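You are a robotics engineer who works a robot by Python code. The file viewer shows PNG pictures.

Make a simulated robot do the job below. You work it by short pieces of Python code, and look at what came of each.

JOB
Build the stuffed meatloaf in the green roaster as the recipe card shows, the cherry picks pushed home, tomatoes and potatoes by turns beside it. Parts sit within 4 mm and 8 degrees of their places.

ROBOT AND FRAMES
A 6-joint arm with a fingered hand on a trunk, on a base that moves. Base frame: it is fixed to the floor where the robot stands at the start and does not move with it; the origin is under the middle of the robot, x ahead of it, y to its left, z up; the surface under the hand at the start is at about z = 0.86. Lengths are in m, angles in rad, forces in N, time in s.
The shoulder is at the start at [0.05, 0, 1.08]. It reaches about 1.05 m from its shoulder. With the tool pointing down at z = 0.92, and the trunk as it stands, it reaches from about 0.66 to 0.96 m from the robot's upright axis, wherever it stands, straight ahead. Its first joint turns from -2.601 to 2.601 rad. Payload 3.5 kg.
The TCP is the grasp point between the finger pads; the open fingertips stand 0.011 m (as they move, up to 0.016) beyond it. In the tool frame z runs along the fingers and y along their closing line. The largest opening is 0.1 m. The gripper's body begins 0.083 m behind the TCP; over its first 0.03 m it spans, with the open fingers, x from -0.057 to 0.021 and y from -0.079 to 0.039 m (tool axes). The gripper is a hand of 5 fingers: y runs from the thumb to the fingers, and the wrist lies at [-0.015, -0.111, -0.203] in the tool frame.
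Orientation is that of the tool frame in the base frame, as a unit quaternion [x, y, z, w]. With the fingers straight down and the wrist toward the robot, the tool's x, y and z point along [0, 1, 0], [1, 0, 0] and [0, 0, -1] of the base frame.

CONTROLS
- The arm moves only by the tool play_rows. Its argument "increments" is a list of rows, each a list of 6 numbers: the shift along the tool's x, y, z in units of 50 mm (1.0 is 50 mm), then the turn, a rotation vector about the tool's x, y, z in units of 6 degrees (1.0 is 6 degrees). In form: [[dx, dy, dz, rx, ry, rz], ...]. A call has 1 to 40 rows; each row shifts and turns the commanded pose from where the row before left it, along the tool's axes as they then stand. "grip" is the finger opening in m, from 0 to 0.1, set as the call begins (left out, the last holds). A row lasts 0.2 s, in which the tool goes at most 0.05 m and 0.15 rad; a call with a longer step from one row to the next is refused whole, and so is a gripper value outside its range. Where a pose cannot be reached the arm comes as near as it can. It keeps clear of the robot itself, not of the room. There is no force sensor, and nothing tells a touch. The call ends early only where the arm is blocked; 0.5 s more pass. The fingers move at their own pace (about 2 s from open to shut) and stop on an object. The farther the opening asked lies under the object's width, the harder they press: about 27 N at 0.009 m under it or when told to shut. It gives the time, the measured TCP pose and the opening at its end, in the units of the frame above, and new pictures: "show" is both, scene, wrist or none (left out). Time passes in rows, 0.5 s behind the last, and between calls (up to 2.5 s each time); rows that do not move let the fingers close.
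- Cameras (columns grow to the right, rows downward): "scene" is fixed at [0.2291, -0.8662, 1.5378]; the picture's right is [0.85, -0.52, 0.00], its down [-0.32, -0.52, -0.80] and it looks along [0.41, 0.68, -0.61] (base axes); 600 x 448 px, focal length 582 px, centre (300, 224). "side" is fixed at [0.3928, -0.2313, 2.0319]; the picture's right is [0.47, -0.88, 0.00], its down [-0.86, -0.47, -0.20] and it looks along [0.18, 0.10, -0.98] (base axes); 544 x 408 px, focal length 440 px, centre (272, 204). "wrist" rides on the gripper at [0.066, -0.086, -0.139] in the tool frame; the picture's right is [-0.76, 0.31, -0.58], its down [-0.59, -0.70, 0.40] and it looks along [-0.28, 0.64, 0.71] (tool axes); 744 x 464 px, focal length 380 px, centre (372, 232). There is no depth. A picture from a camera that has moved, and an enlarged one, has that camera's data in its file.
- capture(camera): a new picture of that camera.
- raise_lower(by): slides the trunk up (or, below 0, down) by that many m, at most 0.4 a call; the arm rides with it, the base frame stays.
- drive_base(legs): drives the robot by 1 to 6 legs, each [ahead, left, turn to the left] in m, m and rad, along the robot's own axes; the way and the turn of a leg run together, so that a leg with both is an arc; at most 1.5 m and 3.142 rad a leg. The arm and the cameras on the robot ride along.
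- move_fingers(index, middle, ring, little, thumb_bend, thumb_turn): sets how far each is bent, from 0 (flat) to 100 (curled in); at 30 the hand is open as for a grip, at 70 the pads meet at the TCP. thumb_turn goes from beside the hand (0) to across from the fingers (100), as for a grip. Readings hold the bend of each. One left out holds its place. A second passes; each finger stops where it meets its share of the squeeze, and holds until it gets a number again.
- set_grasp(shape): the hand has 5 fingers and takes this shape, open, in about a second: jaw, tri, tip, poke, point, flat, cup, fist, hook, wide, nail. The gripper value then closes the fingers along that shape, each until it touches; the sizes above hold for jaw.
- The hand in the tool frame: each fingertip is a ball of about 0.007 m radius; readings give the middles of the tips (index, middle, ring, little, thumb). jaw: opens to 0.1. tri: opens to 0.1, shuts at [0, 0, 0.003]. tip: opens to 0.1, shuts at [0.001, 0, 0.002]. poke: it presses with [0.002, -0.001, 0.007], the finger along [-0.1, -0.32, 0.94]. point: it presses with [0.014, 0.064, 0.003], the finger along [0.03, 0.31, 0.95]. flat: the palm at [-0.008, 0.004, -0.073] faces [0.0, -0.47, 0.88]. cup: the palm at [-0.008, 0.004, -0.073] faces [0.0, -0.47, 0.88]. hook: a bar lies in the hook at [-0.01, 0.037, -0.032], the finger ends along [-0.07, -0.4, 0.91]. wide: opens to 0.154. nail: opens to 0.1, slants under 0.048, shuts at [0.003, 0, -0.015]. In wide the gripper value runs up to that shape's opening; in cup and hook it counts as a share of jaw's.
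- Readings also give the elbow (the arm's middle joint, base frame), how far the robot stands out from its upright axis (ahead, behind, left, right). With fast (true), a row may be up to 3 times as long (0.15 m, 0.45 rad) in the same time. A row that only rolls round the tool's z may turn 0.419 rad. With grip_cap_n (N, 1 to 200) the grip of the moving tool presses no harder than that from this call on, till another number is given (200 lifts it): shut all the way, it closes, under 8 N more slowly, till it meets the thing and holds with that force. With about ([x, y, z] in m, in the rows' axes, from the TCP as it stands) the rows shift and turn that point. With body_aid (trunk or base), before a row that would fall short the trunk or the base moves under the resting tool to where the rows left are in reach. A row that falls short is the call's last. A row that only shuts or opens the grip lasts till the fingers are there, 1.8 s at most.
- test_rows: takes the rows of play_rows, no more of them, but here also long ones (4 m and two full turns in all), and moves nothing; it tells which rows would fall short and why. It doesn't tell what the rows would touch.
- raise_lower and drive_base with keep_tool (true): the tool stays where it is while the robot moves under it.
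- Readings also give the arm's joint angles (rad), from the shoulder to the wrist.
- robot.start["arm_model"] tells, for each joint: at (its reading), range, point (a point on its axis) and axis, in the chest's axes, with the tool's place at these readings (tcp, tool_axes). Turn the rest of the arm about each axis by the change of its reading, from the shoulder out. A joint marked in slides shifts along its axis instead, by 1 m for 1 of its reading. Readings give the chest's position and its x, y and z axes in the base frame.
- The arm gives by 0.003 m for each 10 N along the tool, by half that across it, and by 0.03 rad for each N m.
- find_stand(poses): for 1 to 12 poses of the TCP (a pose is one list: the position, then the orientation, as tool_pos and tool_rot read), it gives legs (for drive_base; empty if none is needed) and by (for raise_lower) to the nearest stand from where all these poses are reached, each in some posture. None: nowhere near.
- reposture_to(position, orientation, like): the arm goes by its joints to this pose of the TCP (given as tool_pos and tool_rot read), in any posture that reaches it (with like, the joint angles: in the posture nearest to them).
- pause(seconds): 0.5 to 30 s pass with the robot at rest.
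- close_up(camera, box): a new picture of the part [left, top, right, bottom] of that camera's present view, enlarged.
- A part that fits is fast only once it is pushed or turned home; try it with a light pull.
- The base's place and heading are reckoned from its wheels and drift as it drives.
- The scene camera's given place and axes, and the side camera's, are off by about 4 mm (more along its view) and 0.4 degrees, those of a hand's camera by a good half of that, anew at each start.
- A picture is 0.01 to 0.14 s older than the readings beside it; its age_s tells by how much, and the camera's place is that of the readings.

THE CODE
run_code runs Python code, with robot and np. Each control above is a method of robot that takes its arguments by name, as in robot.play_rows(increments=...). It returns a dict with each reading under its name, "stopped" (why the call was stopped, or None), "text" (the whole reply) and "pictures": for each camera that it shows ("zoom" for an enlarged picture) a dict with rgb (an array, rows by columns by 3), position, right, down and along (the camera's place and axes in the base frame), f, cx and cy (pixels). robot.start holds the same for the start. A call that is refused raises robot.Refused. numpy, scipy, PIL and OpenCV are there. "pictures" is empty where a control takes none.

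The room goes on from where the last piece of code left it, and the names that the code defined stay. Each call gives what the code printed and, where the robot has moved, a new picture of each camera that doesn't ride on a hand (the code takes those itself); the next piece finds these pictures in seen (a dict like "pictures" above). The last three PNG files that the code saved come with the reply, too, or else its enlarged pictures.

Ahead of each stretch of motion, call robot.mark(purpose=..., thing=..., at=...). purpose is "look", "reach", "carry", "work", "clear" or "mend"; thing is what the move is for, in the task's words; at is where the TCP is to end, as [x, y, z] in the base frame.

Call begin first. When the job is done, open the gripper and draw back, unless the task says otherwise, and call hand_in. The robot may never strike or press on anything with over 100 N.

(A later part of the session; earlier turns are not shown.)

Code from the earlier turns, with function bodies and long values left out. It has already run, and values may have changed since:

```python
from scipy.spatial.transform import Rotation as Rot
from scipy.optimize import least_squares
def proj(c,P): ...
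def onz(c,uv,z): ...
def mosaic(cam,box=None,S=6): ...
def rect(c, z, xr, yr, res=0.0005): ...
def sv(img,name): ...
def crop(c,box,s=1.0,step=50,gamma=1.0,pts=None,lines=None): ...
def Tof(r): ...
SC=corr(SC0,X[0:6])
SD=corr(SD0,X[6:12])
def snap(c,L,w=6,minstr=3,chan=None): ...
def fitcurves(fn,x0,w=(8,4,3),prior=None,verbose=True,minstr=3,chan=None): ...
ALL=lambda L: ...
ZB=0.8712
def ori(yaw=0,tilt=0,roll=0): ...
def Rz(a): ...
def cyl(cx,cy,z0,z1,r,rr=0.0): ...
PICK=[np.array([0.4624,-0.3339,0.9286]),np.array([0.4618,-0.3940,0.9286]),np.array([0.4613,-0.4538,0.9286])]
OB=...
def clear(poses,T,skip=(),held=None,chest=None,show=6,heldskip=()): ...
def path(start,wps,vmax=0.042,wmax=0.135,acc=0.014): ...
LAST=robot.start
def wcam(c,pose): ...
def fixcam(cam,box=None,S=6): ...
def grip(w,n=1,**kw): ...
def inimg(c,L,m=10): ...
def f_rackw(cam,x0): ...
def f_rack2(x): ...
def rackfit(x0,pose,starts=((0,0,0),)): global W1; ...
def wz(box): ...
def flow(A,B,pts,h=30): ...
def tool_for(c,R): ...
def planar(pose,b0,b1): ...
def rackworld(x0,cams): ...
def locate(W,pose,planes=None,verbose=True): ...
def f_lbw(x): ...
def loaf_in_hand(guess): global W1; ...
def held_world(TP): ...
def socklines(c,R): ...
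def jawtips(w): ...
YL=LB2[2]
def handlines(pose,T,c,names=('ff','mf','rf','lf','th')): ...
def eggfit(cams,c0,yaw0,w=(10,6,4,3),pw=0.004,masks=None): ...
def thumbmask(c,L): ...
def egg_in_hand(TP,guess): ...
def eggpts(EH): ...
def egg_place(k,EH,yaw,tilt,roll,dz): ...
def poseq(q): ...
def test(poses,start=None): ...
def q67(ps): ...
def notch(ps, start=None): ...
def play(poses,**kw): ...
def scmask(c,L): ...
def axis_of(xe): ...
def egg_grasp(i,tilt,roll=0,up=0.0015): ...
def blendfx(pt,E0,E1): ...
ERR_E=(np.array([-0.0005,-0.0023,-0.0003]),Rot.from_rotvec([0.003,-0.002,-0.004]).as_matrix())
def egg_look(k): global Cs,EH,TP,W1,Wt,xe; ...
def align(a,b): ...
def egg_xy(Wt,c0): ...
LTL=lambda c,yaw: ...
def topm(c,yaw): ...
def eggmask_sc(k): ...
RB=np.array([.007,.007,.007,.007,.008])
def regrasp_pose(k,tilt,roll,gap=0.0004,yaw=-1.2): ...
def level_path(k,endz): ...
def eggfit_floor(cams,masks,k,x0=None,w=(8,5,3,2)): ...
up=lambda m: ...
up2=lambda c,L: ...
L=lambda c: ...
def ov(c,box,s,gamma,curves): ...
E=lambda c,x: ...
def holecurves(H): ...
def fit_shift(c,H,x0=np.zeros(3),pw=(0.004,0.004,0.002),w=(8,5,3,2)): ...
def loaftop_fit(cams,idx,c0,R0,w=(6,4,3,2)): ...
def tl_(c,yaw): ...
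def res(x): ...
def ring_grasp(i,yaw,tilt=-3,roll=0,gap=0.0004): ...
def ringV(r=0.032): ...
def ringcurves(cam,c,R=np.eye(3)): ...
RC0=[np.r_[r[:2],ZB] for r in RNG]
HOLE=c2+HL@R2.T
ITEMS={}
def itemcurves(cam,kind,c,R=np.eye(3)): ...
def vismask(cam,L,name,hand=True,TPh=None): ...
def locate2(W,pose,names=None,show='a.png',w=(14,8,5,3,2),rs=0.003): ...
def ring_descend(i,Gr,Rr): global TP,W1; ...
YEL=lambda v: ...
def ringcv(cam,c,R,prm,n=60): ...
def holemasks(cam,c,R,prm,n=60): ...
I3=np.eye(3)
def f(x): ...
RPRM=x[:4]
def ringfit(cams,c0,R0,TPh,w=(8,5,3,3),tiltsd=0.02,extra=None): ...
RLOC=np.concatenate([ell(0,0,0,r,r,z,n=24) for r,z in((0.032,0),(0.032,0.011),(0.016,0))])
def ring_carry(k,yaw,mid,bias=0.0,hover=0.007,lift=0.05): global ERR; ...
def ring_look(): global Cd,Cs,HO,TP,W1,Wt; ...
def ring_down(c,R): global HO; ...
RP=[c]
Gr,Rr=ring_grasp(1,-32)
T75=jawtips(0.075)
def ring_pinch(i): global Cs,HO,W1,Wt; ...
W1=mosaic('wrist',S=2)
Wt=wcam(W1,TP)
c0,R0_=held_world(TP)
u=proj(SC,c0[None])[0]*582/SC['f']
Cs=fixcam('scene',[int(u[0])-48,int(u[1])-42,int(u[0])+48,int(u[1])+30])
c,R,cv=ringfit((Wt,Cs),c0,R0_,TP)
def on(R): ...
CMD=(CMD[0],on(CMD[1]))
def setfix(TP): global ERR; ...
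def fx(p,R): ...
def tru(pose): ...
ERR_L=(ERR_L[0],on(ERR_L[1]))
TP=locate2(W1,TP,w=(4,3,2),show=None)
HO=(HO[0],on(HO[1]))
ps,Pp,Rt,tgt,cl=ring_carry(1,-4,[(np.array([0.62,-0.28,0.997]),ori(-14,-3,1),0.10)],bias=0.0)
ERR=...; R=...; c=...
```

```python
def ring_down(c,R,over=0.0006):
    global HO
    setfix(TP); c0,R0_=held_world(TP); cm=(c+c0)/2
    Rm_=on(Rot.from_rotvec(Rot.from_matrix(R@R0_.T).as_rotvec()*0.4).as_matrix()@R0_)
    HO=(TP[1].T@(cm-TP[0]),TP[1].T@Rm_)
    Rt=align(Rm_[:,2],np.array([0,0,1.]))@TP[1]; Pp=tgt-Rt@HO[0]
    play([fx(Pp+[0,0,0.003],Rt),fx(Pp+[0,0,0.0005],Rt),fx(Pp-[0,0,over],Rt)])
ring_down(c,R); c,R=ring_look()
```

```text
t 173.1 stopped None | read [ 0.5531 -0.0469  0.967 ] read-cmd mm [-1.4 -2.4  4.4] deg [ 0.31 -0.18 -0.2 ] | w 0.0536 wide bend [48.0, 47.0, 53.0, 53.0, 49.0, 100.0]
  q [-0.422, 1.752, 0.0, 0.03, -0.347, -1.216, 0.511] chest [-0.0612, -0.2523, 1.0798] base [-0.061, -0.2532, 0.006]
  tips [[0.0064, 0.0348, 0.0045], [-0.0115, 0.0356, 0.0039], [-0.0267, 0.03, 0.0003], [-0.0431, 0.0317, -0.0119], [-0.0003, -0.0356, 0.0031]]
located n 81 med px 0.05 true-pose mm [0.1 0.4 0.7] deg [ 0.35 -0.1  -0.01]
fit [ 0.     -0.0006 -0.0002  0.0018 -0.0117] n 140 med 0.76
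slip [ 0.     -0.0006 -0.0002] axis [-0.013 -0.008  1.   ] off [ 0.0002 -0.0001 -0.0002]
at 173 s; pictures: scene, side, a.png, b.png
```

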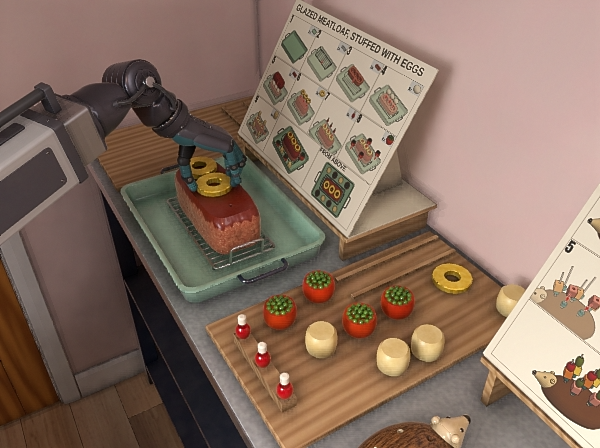

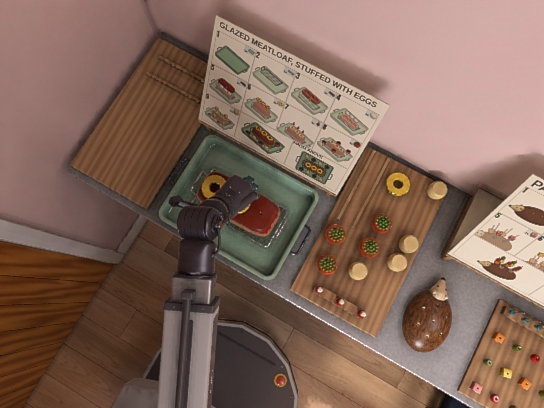

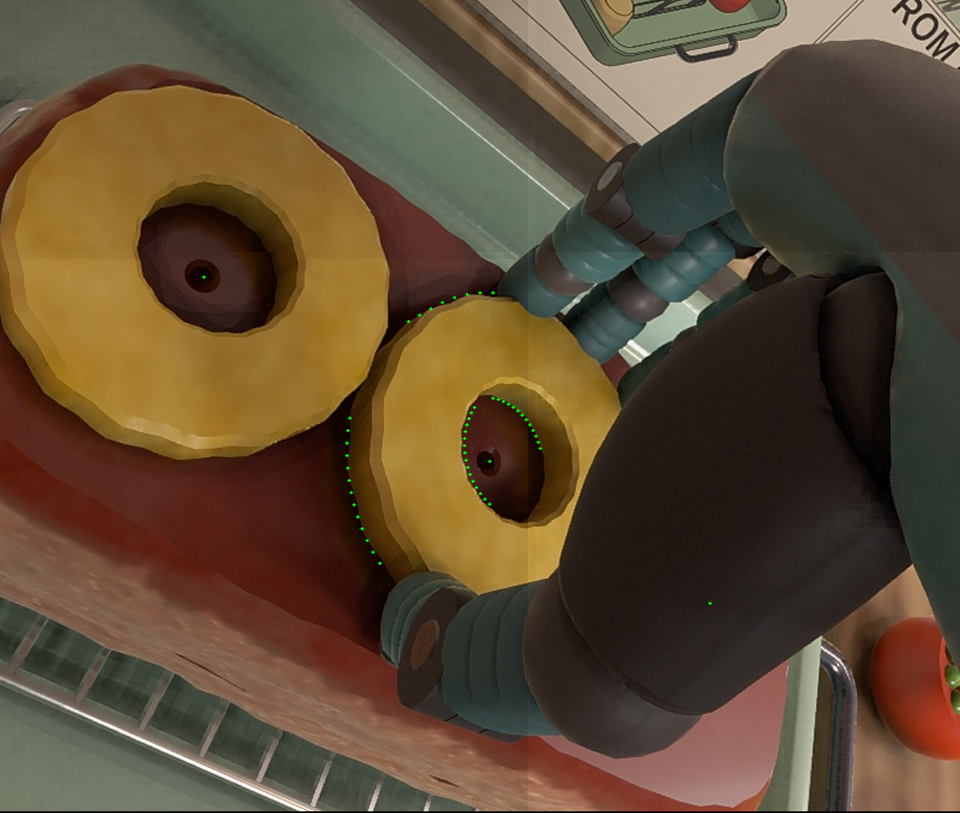

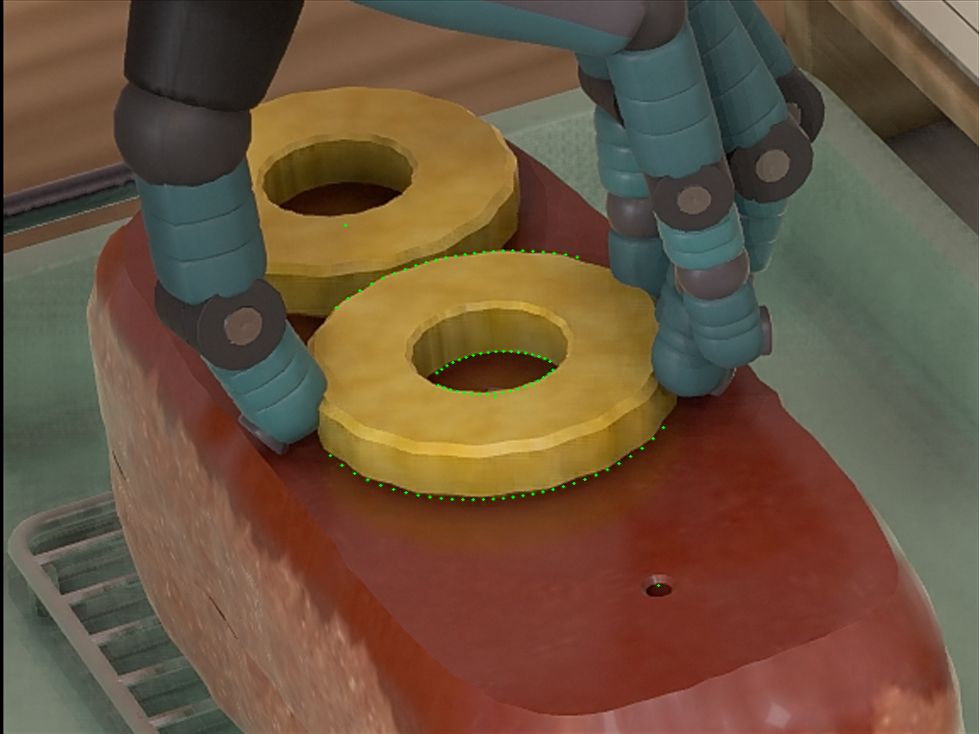

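```python
setfix(TP); ERR_L=(ERR[0]-[0,0,0.0005],ERR[1])
OB['ringP1']=cyl(c[0],c[1],0.9543,0.9653,0.032)
Gr,Rr=ring_grasp(2,4)
wps=[(TP[0]+[0.002,-0.003,0.032],TP[1],0.02),(np.array([0.63,-0.36,0.995]),ori(6,-3,0),0.12),(Gr+[-0.02,-0.008,0.085],Rr,0.04),(Gr+[0,0,0.036],Rr,0)]
pt=path(TP,wps); ps=blendfx(pt,ERR,ERR_E); cl=clear(pt[1:],T75,show=6); print(cl,test(ps),q67(ps)[:,3].min())
if float(cl.split()[1])>7:
    robot.mark(purpose='clear',thing='pineapple ring (second)',at=[float(v) for v in TP[0]])
    grip(0.075,1)
    W1=mosaic('wrist',S=2); Wt=wcam(W1,TP); Cs=fixcam('scene',[160,145,260,220])
    c,R,cv=ringfit((Wt,Cs),HOLE[1],I3,TP,tiltsd=0.002); print('ring1 off',(c-HOLE[1]).round(4)); RP.append(c)
    robot.mark(purpose='reach',thing='pineapple ring (third)',at=[float(v) for v in Gr])
    play(ps); ERR=ERR_E
    W1=mosaic('wrist',S=2); TP=locate2(W1,tru(CMD)); print(TP[0]-Gr)
    TPc=locate(W1,tru(CMD))
```

```text
wall 15.8 (rf@15); ringP1 18.4 (th@0); loafTP 27.2 (mf@0); ring2 27.4 (th@15); boardR 36.2 (th@15); tom3 43.9 (th@14) ([], 'every row is in reach') 0.0242854759880868
t 174.5 stopped None | read [ 0.5531 -0.0467  0.9665] read-cmd mm [-1.4 -2.2  3.9] deg [ 0.46 -0.35 -0.28] | w 0.0757 wide bend [40.0, 40.0, 40.0, 40.0, 40.0, 99.0]
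  q [-0.422, 1.752, 0.0, 0.03, -0.347, -1.216, 0.511] chest [-0.0612, -0.2523, 1.0798] base [-0.061, -0.2532, 0.006]
  tips [[0.006, 0.0439, 0.0031], [-0.0113, 0.0451, 0.0044], [-0.0271, 0.0454, -0.0003], [-0.0428, 0.0451, -0.0169], [0.0, -0.0447, 0.0035]]
fit [-0.0001 -0.0003 -0.0005  0.      0.    ] n 19 med 0.16
ring1 off [-0.0001 -0.0003 -0.0005]
t 178.9 stopped None | read [ 0.8168 -0.3931  0.922 ] read-cmd mm [-0.8 -2.5  3.1] deg [ 0.09 -0.01 -0.1 ] | w 0.0757 wide bend [40.0, 40.0, 40.0, 40.0, 40.0, 99.0]
  q [0.216, 1.632, 0.0, 0.255, 0.152, -1.004, -0.342] chest [-0.0597, -0.2532, 1.0801] base [-0.061, -0.2532, 0.006]
  tips [[0.006, 0.0439, 0.0031], [-0.0113, 0.0451, 0.0044], [-0.0271, 0.0454, -0.0003], [-0.0428, 0.0451, -0.0169], [-0.0003, -0.045, 0.0029]]
fit [-0.0072  0.0035  0.0112  0.0003 -0.0002  0.    ] n 48 med 0.79
used ['ring2'] true-pose mm [-7.2  3.5 11.2] deg [ 0.02 -0.01  0.  ]
[-0.00715869  0.00348227  0.047185  ]
too few 0
at 179 s; pictures: scene, side, a.png
```

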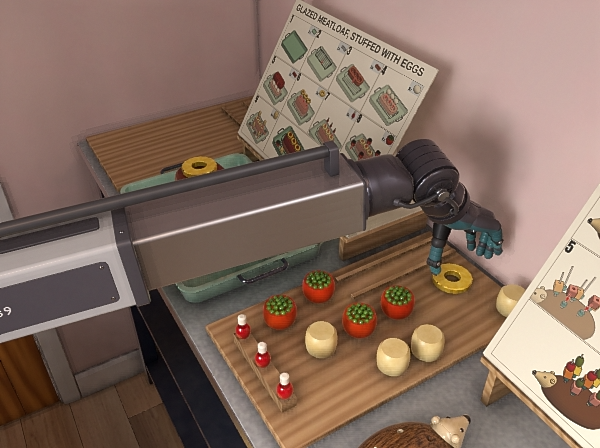

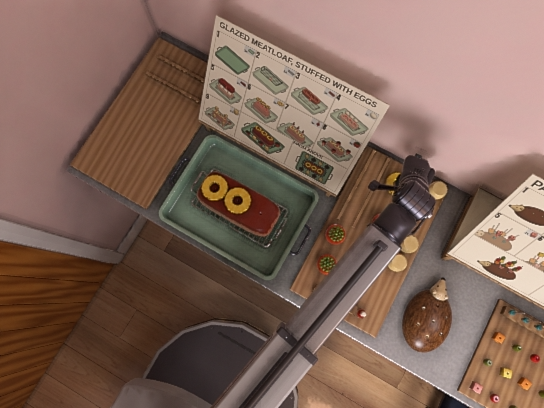

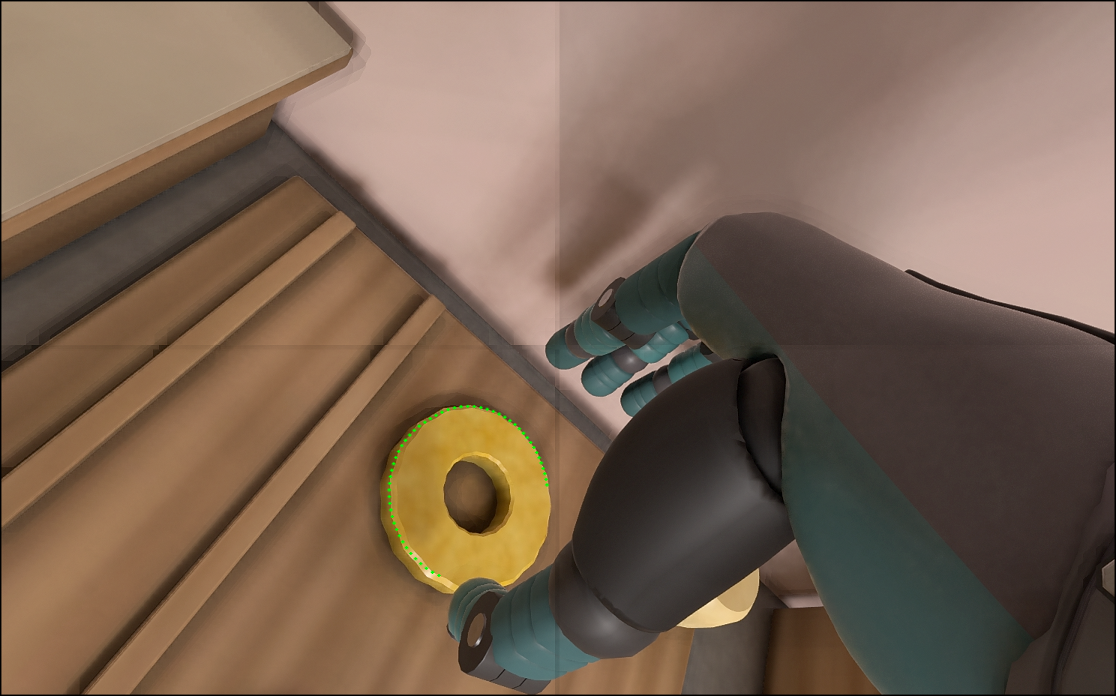

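```python
im=rect(SD,*([0.8765,0.62,0.90,-0.37,-0.27,0.00025])) if False else None
u=proj(SD,np.array([[0.78,-0.32,0.8765]]))[0]
sv(crop(SD,[u[0]-200,u[1]-260,u[0]+200,u[1]+260],2,step=0,gamma=0.7),'a.png')
Wt=wcam(W1,tru(CMD))
for uv in[(0,468),(300,236),(0,526),(348,232),(80,694),(425,298),(118,694),(443,308)]: print(uv,onz(Wt,np.array(uv)/0.75,0.8765).round(4))
```

```text
(0, 468) [ 0.7498 -0.2906  0.8765]
(300, 236) [ 0.8517 -0.2922  0.8765]
(0, 526) [ 0.7407 -0.2999  0.8765]
(348, 232) [ 0.867  -0.3015  0.8765]
(80, 694) [ 0.7226 -0.3366  0.8765]
(425, 298) [ 0.8679 -0.338   0.8765]
(118, 694) [ 0.7255 -0.3429  0.8765]
(443, 308) [ 0.8701 -0.3458  0.8765]
at 179 s; pictures: a.png
```

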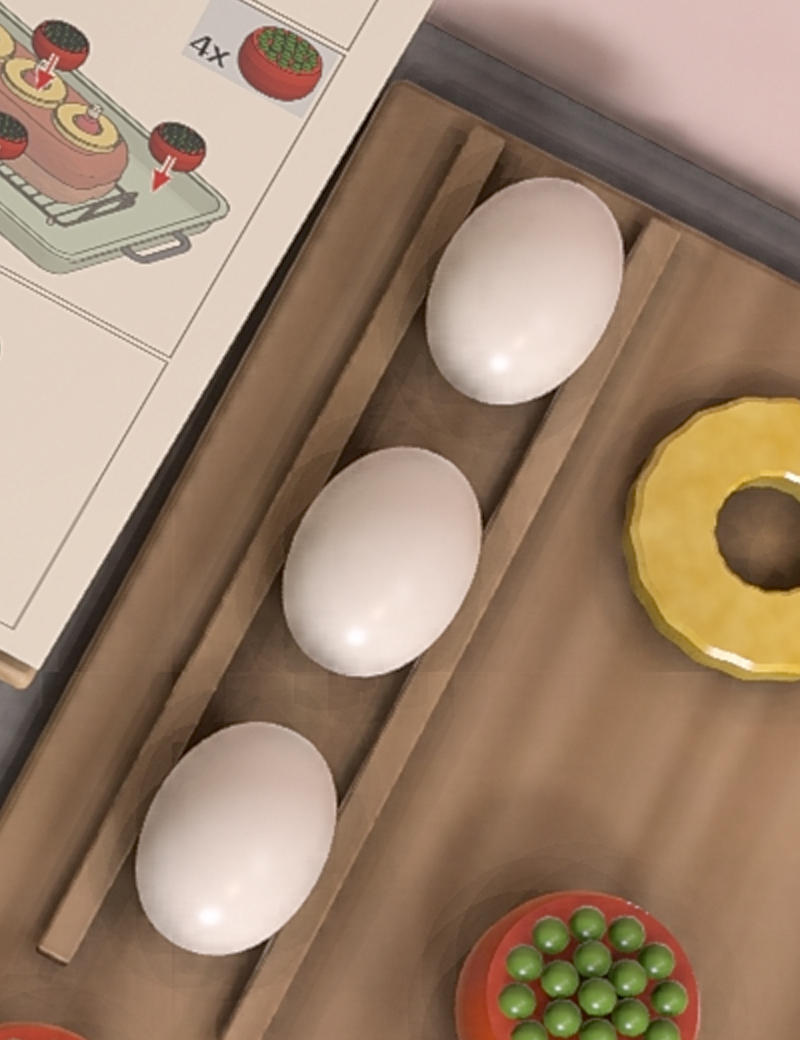

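```python
def seg(a,b,n=40): return np.linspace(a,b,n)
def rails(x):
    xs=np.linspace(0.70,0.86,50); return [np.c_[xs,y+x[4]*(xs-0.78),np.full(50,0.8765)] for y in x[:4]]
xr=fitcurves(lambda x:[(SD,L,np.ones(50,bool)) for L in rails(x)],np.array([-0.293,-0.301,-0.338,-0.346,-0.009]),w=(3,2,2),minstr=1.0)
print(xr); RAIL=rails(xr)
print(onz(SD,np.array([u[0]-200+490/2,u[1]-260+135/2]),0.8765),onz(SD,np.array([u[0]-200+667/2,u[1]-260+228/2]),0.8765))
pose=tru(CMD); Wt=wcam(W1,pose)
c,R,cv=ringfit((Wt,),RC0[2],I3,pose,tiltsd=0.001); print(c-RC0[2])
P=lambda x:(pose[0]+x[:3],Rot.from_rotvec(x[3:]).as_matrix()@pose[1])
Ls=ringcv(Wt,RC0[2],I3,RPRM); hm=[ALL(Ls[0])]+holemasks(Wt,RC0[2],I3,RPRM); ms=[m&vismask(Wt,L,'ring2',TPh=pose) for L,m in zip(Ls,hm)]
# ring: edges found once by colour
Lr=ringcv(Wt,c,R,RPRM); ob=[snap(Wt,L,3,2,YEL) for L in Lr]
x=np.zeros(6); x[:3]=RC0[2]-c
for w in(6,4,3,2):
    cam=wcam(W1,P(x)); orl=[snap(cam,L,w,1.0) for L in RAIL]; mr=[inimg(cam,L) for L in RAIL]
    def r(x):
        cam=wcam(W1,P(x))
        return np.concatenate([(((proj(cam,L)-e)*nn).sum(1))[ok&m]*0.5 for L,(e,nn,ok),m in zip(Ls,ob,ms)]+[(((proj(cam,L)-e)*nn).sum(1))[ok&m] for L,(e,nn,ok),m in zip(RAIL,orl,mr)]+[x[:3]/0.002,x[3:]/0.002])
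    s=least_squares(r,x,loss='cauchy',x_scale=0.001); x=s.x
print(x.round(4),np.median(np.abs(s.fun)))
sv(crop(wcam(W1,P(x)),[0,200,1000,928],1.0,step=0,gamma=0.8,pts=np.concatenate(RAIL+[L[m] for L,m in zip(Ls,ms)])),'b.png')
sv(crop(SD,[u[0]-200,u[1]-260,u[0]+200,u[1]+260],2,step=0,gamma=0.7,pts=np.concatenate(RAIL)),'a.png')
TP=P(x)
```

```text
fit [-0.293  -0.3011 -0.3384 -0.3461 -0.0089] n 177 med 0.24
[-0.29302927 -0.30108706 -0.33837841 -0.3461031  -0.00890549]
[ 0.87217896 -0.29811894  0.8765    ] [ 0.87148558 -0.34350419  0.8765    ]
fit [0. 0. 0. 0. 0.] n 5 med 0.0
[0. 0. 0.]
[ 0.0005 -0.0011 -0.0001  0.0169 -0.0019  0.0016] 0.2786351622620568
at 179 s; pictures: b.png, a.png
```

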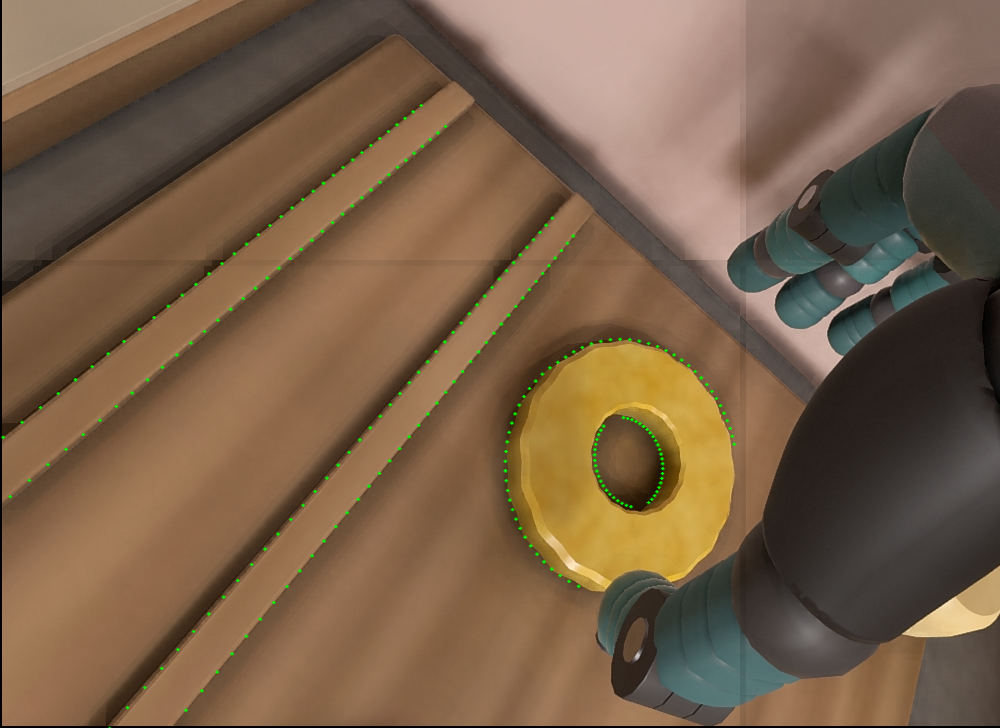

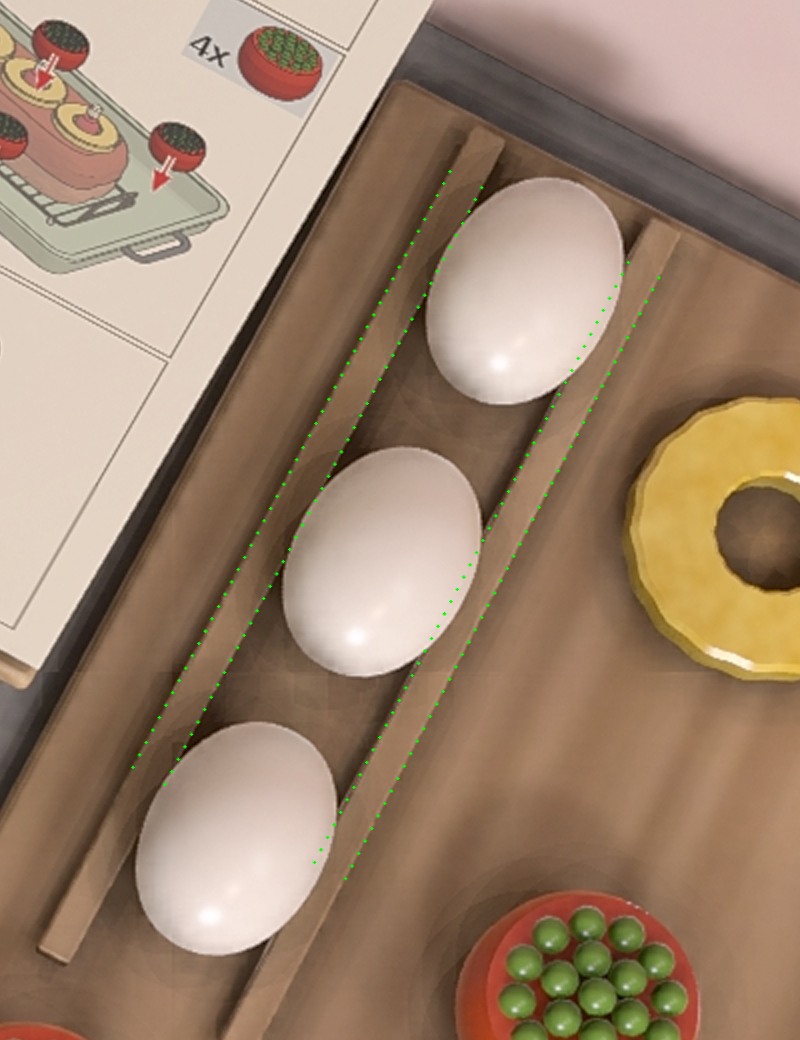

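```python
OB.pop('ring2',None)
def locate3(W,pose,i=2,show='b.png'):
    Wt=wcam(W,pose); c,R,cv=ringfit((Wt,),RC0[i],I3,pose,tiltsd=0.001)
    P=lambda x:(pose[0]+x,pose[1])
    Ls=ringcv(Wt,RC0[i],I3,RPRM); hm=[ALL(Ls[0])]+holemasks(Wt,RC0[i],I3,RPRM); ms=[m&vismask(Wt,L,'-',TPh=pose) for L,m in zip(Ls,hm)]
    ob=[snap(Wt,L,3,2,YEL) for L in ringcv(Wt,c,R,RPRM)]; x=np.zeros(3)
    for w in(8,5,3,2):
        cam=wcam(W,P(x)); orl=[snap(cam,L,w,1.0) for L in RAIL]; mr=[inimg(cam,L) for L in RAIL]
        def r(x):
            cam=wcam(W,P(x))
            return np.concatenate([(((proj(cam,L)-e)*nn).sum(1))[ok&m]*0.5 for L,(e,nn,ok),m in zip(Ls,ob,ms)]+[(((proj(cam,L)-e)*nn).sum(1))[ok&m]*0.5 for L,(e,nn,ok),m in zip(RAIL,orl,mr)]+[x/0.002])
        s=least_squares(r,x,loss='cauchy',x_scale=0.001); x=s.x
    print('true-pose',x.round(4),np.median(np.abs(s.fun)).round(2))
    if show: sv(crop(wcam(W,P(x)),[0,200,1000,928],1.0,step=0,gamma=0.8,pts=np.concatenate(RAIL+[L[m] for L,m in zip(Ls,ms)])),show)
    return P(x)
Rread=Tof(LAST)[1]; print(np.degrees(Rot.from_matrix(Rread@tru(CMD)[1].T).as_rotvec()))
TP=locate3(W1,tru(CMD))
```

```text
[-0.08465641  0.10526809  0.13129955]
fit [-0.0002  0.0003 -0.001  -0.     -0.0001] n 96 med 0.52
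true-pose [ 0.0001 -0.0004  0.0012] 0.24
at 179 s; pictures: b.png
```

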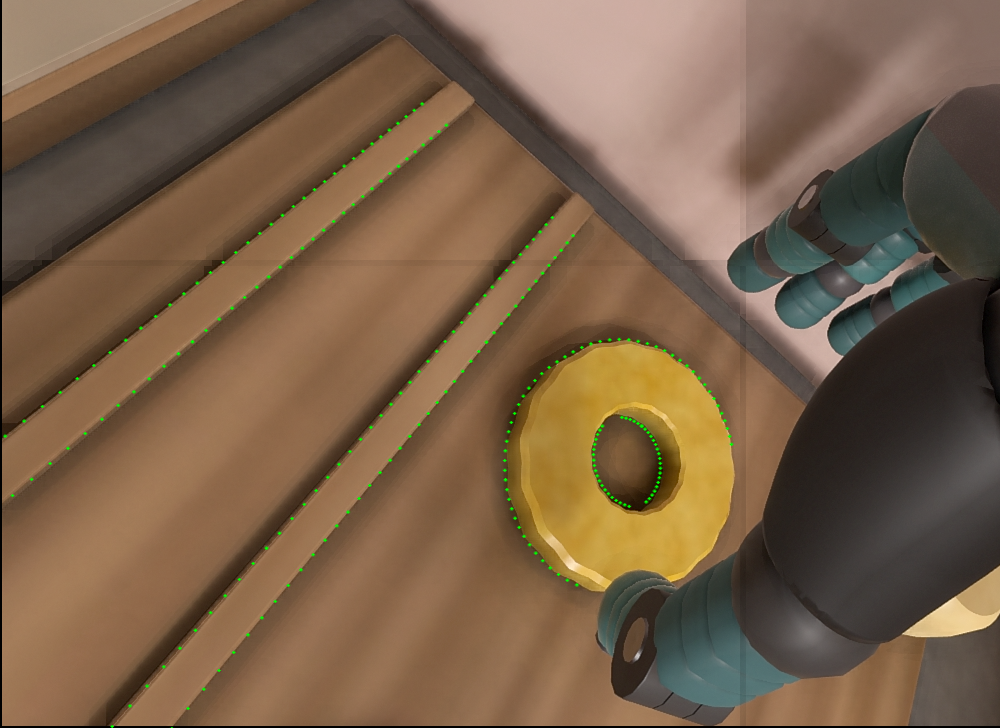

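```python
setfix(TP); ERR=(ERR[0]-[0,0,0.0003],ERR[1]); TP=tru(CMD)
pt=path(TP,[(Gr+[0,0,0.022],Rr,0.008,0.018),(Gr+[0,0,0.006],Rr,0.002,0.014),(Gr,Rr,0,0.005)]); play([fx(*q) for q in pt])
W1=mosaic('wrist',S=2); TP=locate3(W1,tru(CMD),show=None); print('off',TP[0]-Gr,'tip gaps',(TP[0]+np.array(LAST['fingertips'])@TP[1].T)[:,2]-RB-ZB)
def ring_pinch(i):
    global W1,Wt,Cs,HO
    grip(0.052,1,grip_cap_n=8); OB.pop('ring%d'%i,None); ITEMS.pop('ring%d'%i,None)
    W1=mosaic('wrist',S=2); Wt=wcam(W1,TP); u=proj(SC,RC0[i][None])[0]*582/SC['f']; Cs=fixcam('scene',[int(u[0])-48,int(u[1])-42,int(u[0])+48,int(u[1])+30])
    c,R,cv=ringfit((Wt,Cs),RC0[i],I3,TP,tiltsd=0.002); print('ring moved',(c-RC0[i]).round(4)); c[2]=ZB
    HO=(TP[1].T@(c-TP[0]),TP[1].T@I3); print('tips above',(TP[0]+np.array(LAST['fingertips'])@TP[1].T)[:,2]-ZB)
    sv(crop(Wt,[400,300,1100,928],1.3,step=0,gamma=0.8,pts=cv[0]),'a.png'); sv(crop(Cs,[0,0,576,432],1.7,step=0,gamma=0.8,pts=cv[1]),'b.png')
if abs(TP[0][2]-Gr[2])<0.001 and np.abs(TP[0]-Gr).max()<0.003: ring_pinch(2)
```

```text
t 180.1 stopped None | read [ 0.8158 -0.394   0.8832] read-cmd mm [-1.7 -3.8  1.2] deg [ 0.17  0.07 -0.1 ] | w 0.0757 wide bend [40.0, 40.0, 40.0, 40.0, 40.0, 99.0]
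  q [0.215, 1.581, 0.0, 0.253, 0.157, -0.955, -0.351] chest [-0.0597, -0.2532, 1.0801] base [-0.061, -0.2532, 0.006]
  tips [[0.006, 0.0439, 0.0031], [-0.0113, 0.0451, 0.0044], [-0.0271, 0.0454, -0.0003], [-0.0428, 0.0451, -0.0169], [-0.0003, -0.045, 0.0029]]
fit [-0.0002 -0.0005 -0.0002 -0.0001 -0.0003] n 83 med 0.41
true-pose [-0.0001  0.0006  0.0005] 0.24
off [-0.00005719  0.00057918  0.00052047] tip gaps [0.00150659 0.00111379 0.00663425 0.02403318 0.00103604]
t 181.4 stopped None | read [ 0.8159 -0.3942  0.8835] read-cmd mm [-1.6 -4.   1.5] deg [ 0.09 -0.    0.06] | w 0.0579 wide bend [47.0, 47.0, 52.0, 52.0, 47.0, 100.0]
  q [0.215, 1.583, 0.0, 0.253, 0.155, -0.955, -0.351] chest [-0.0597, -0.2532, 1.0801] base [-0.061, -0.2532, 0.006]
  tips [[0.0065, 0.0345, 0.0041], [-0.0107, 0.0359, 0.0037], [-0.0272, 0.0312, 0.001], [-0.0417, 0.032, -0.0125], [-0.0004, -0.0368, 0.003]]
fit [ 0.0015  0.0005  0.0001  0.0003 -0.0004] n 146 med 0.63
ring moved [0.0015 0.0005 0.0001]
tips above [0.0074818  0.00878143 0.01234127 0.02658164 0.00894141]
at 181 s; pictures: scene, side, a.png, b.png
```

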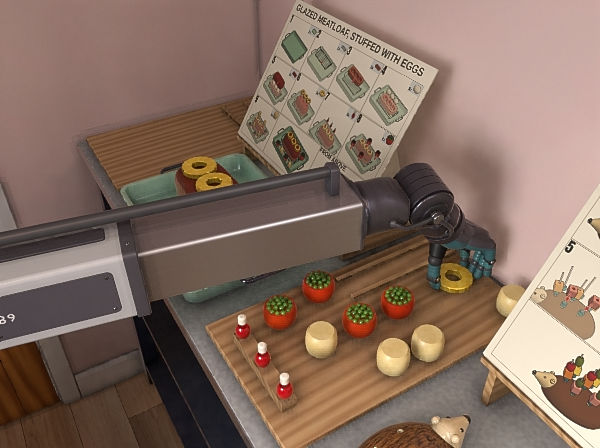

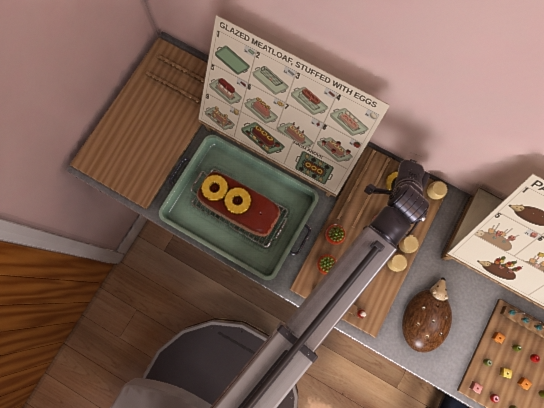

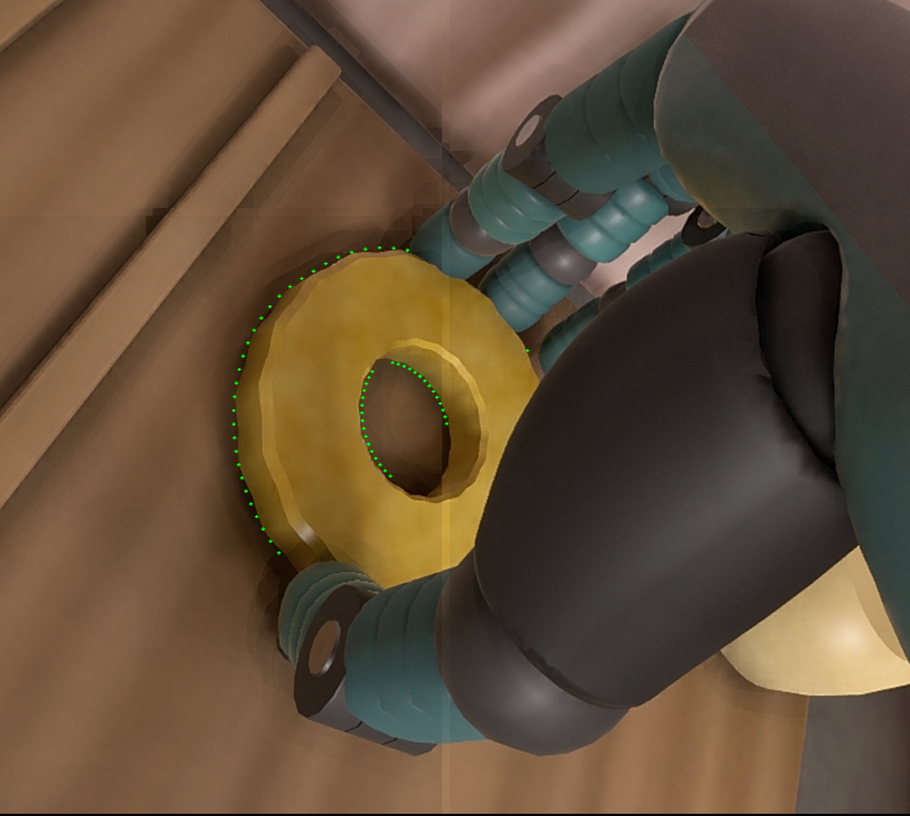

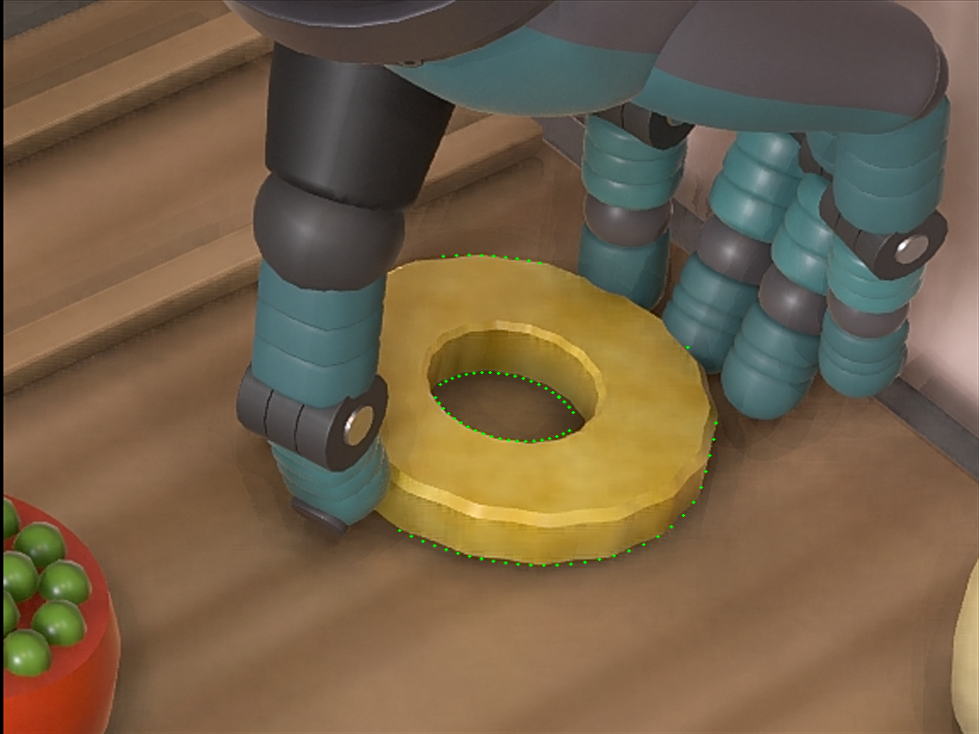

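```python
setfix(TP)
def ring_carry(k,yaw,mid,bias=0.0,hover=0.007,lift=0.05):
    HELD=HO[0]+RLOC@HO[1].T; T=np.array(LAST['fingertips'])
    Rt=Rz(np.radians(yaw)-np.arctan2(TP[1][1,1],TP[1][0,1]))@TP[1]; tgt=HOLE[k]+Rz(YL)@[0,bias,0]
    Pp=tgt-Rt@HO[0]
    wps=[(TP[0]+[0,0,0.012],TP[1],0.006,0.008),(TP[0]+[-0.012,-0.002,lift],TP[1],0.03,0.03)]+mid+[(Pp+[0.003,-0.008,0.034],Rt,0.025),(Pp+[0,-0.0005,hover],Rt,0,0.014)]
    pt=path(TP,wps,acc=0.012); ps=blendfx(pt,ERR,ERR_L)
    print(len(ps),test(ps+[fx(Pp,Rt)]),'q4min',q67(ps)[:,3].min().round(3),notch(ps)); cl=clear(pt[1:-1],T,held=HELD,show=6); print(cl)
    return ps,Pp,Rt,tgt,float(cl.split()[1])
ps,Pp,Rt,tgt,cl=ring_carry(2,-14,[(np.array([0.63,-0.35,0.997]),ori(2,-3,1),0.10)],bias=-0.0006)
```

```text
16 ([], 'every row is in reach') q4min 0.011 (np.float64(0.723), 13)
H:ringP1 5.6 (held@13); H:loafTP 13.7 (held@13); loafTP 14.2 (ff@13); H:boardR 19.4 (held@0); boardR 19.9 (ff@0); wall 20.4 (mf@0)
at 181 s; pictures: scene, side
```

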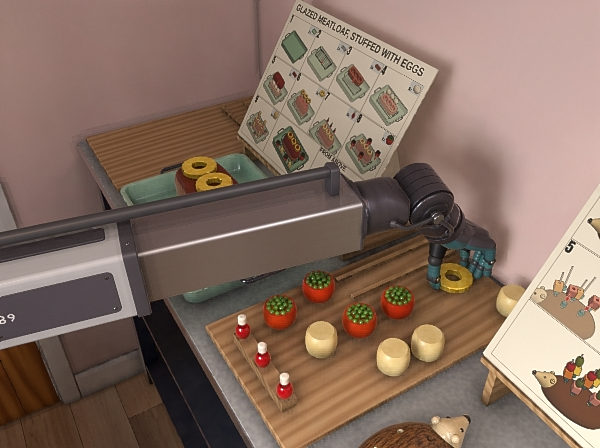

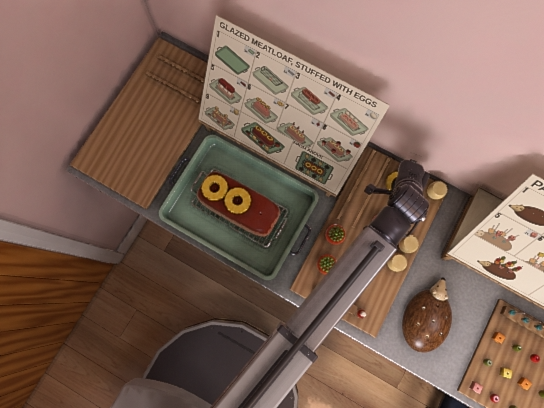

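```python
robot.mark(purpose='carry',thing='pineapple ring (third) onto the right hole of the loaf top',at=[float(v) for v in Pp])
play(ps); ERR=ERR_L; c,R=ring_look()
```

```text
t 185.8 stopped None | read [ 0.5524 -0.1165  0.9742] read-cmd mm [-1.6 -2.7  3.8] deg [ 0.28 -0.12  0.2 ] | w 0.0552 wide bend [47.0, 47.0, 53.0, 53.0, 49.0, 99.0]
  q [-0.328, 1.77, 0.0, 0.012, -0.391, -1.251, 0.578] chest [-0.0602, -0.2522, 1.0796] base [-0.061, -0.2532, 0.006]
  tips [[0.0065, 0.0345, 0.0041], [-0.0107, 0.035, 0.0045], [-0.0269, 0.0289, -0.0005], [-0.0422, 0.0312, -0.0118], [0.0005, -0.0366, 0.0032]]
located n 84 med px 0.04 true-pose mm [-0.5  0.3 -0.5] deg [-0.13  0.17  0.27]
fit [ 0.001   0.0004 -0.0011  0.0338 -0.0419] n 152 med 0.75
slip [ 0.001   0.0004 -0.0011] axis [-0.039 -0.031  0.999] off [0.0004 0.0002 0.0054]
at 186 s; pictures: scene, side, a.png, b.png
```

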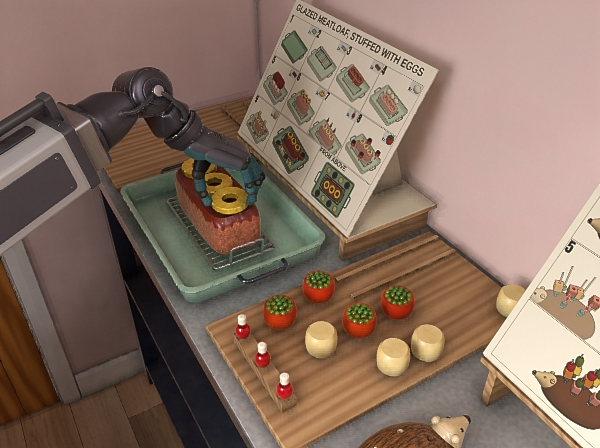

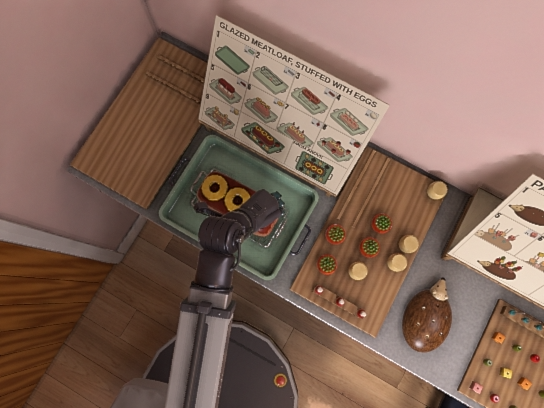

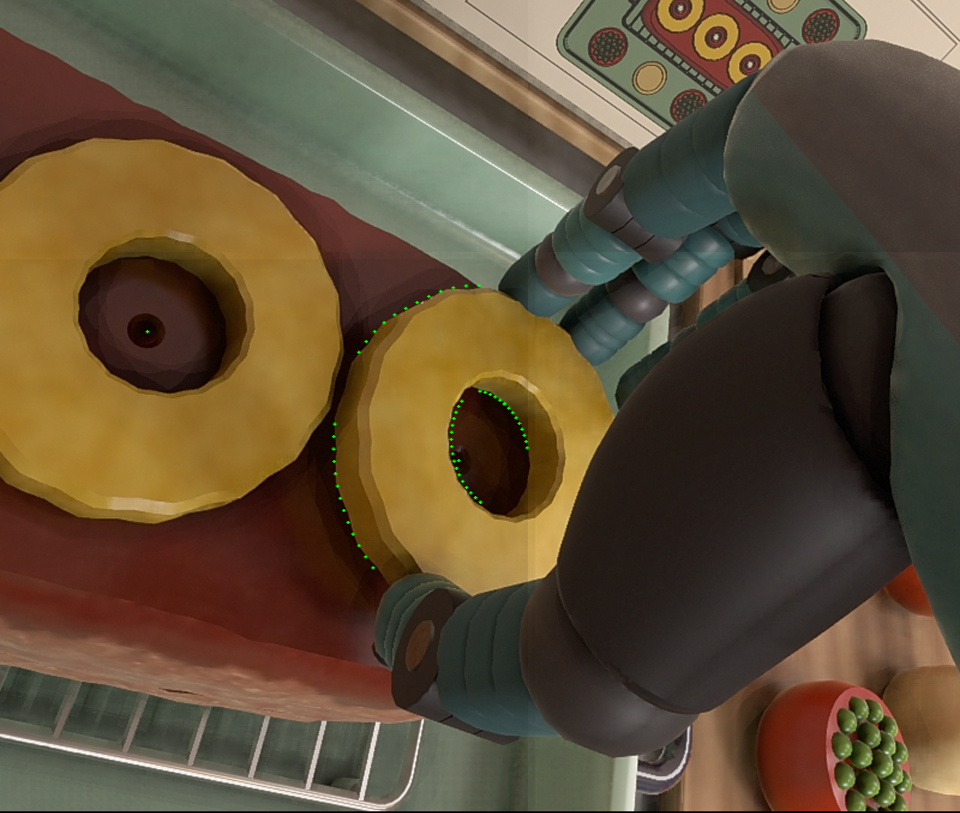

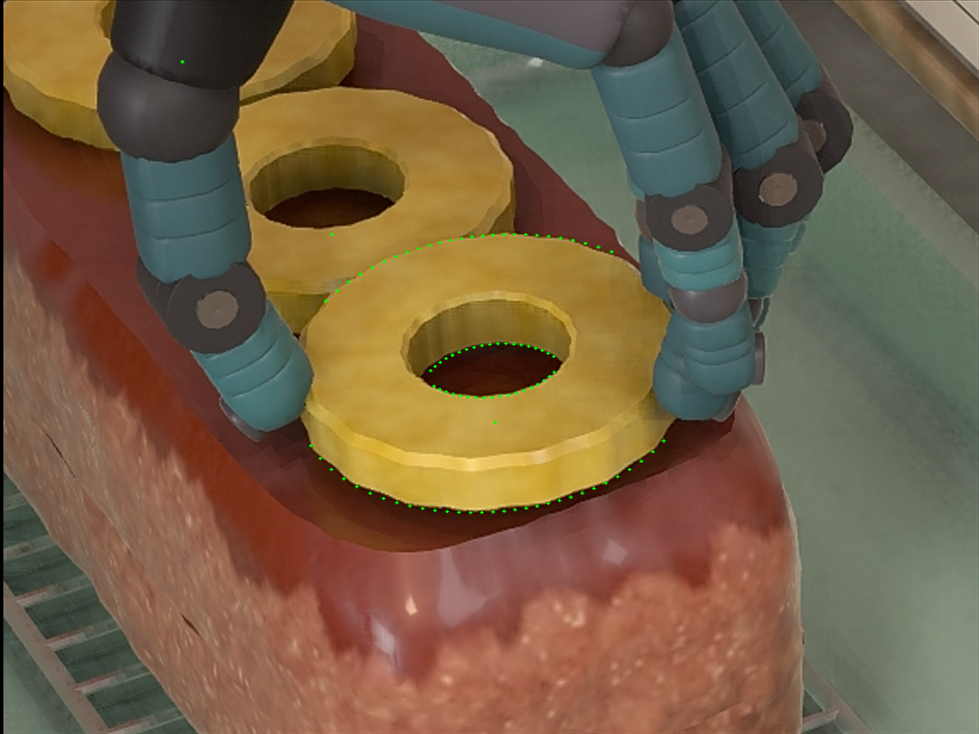

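```python
ring_down(c,R,over=0.0004); c,R=ring_look()
if np.abs(c-tgt)[:2].max()<0.0012 and c[2]-tgt[2]<0.0012:
    robot.mark(purpose='clear',thing='pineapple ring (third)',at=[float(v) for v in TP[0]])
    grip(0.072,1)
    W1=mosaic('wrist',S=2); TP=locate(W1,tru(CMD)); Wt=wcam(W1,TP); Cs=fixcam('scene',[180,165,280,240])
    c,R,cv=ringfit((Wt,Cs),HOLE[2],I3,TP,tiltsd=0.002); print('ring2 off',(c-HOLE[2]).round(4)); RP.append(c)
    OB['ringP2']=cyl(c[0],c[1],0.9543,0.9653,0.032)
    sv(crop(Cs,[0,0,600,450],1.7,step=0,gamma=0.8,pts=np.r_[cv[1],HOLE]),'b.png')
u=proj(SC,np.array([PICK[2]])-[0,0,0.02])[0]
sv(crop(SC,[u[0]-130,u[1]-150,u[0]+130,u[1]+170],3.2,step=0,gamma=0.8),'c.png'); print(PICK)
```

```text
t 186.5 stopped None | read [ 0.5528 -0.1166  0.9683] read-cmd mm [-1.4 -2.9  4.3] deg [0.05 0.01 0.02] | w 0.0552 wide bend [47.0, 47.0, 53.0, 53.0, 49.0, 99.0]
  q [-0.332, 1.761, 0.0, 0.014, -0.396, -1.26, 0.576] chest [-0.0602, -0.2522, 1.0796] base [-0.061, -0.2532, 0.006]
  tips [[0.0065, 0.0345, 0.0041], [-0.0107, 0.035, 0.0045], [-0.0269, 0.0289, -0.0005], [-0.0422, 0.0312, -0.0118], [0.0005, -0.0366, 0.0032]]
located n 83 med px 0.05 true-pose mm [-0.9 -0.4  0.6] deg [0.01 0.11 0.01]
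fit [ 0.0004  0.0002 -0.0002  0.0045 -0.0187] n 151 med 0.69
slip [ 0.0004  0.0002 -0.0002] axis [-0.017 -0.005  1.   ] off [-0.0005 -0.0002 -0.    ]
t 188.0 stopped None | read [ 0.5528 -0.1165  0.968 ] read-cmd mm [-1.4 -2.8  4. ] deg [0.05 0.01 0.02] | w 0.0705 wide bend [42.0, 41.0, 41.0, 41.0, 41.0, 99.0]
  q [-0.332, 1.759, 0.0, 0.014, -0.396, -1.26, 0.576] chest [-0.0602, -0.2522, 1.0796] base [-0.061, -0.2532, 0.006]
  tips [[0.0057, 0.0431, 0.0036], [-0.0108, 0.0427, 0.004], [-0.0266, 0.043, 0.0012], [-0.0435, 0.0441, -0.0157], [0.0003, -0.044, 0.0038]]
located n 82 med px 0.05 true-pose mm [-0.9 -0.3  0.2] deg [0.02 0.11 0.02]
fit [-0.0006 -0.0008 -0.0001  0.0053 -0.0055] n 183 med 0.74
ring2 off [-0.0006 -0.0008 -0.0001]
[array([ 0.4624, -0.3339,  0.9286]), array([ 0.4618, -0.394 ,  0.9286]), array([ 0.4613, -0.4538,  0.9286])]
at 188 s; pictures: scene, side, a.png, b.png, c.png
```

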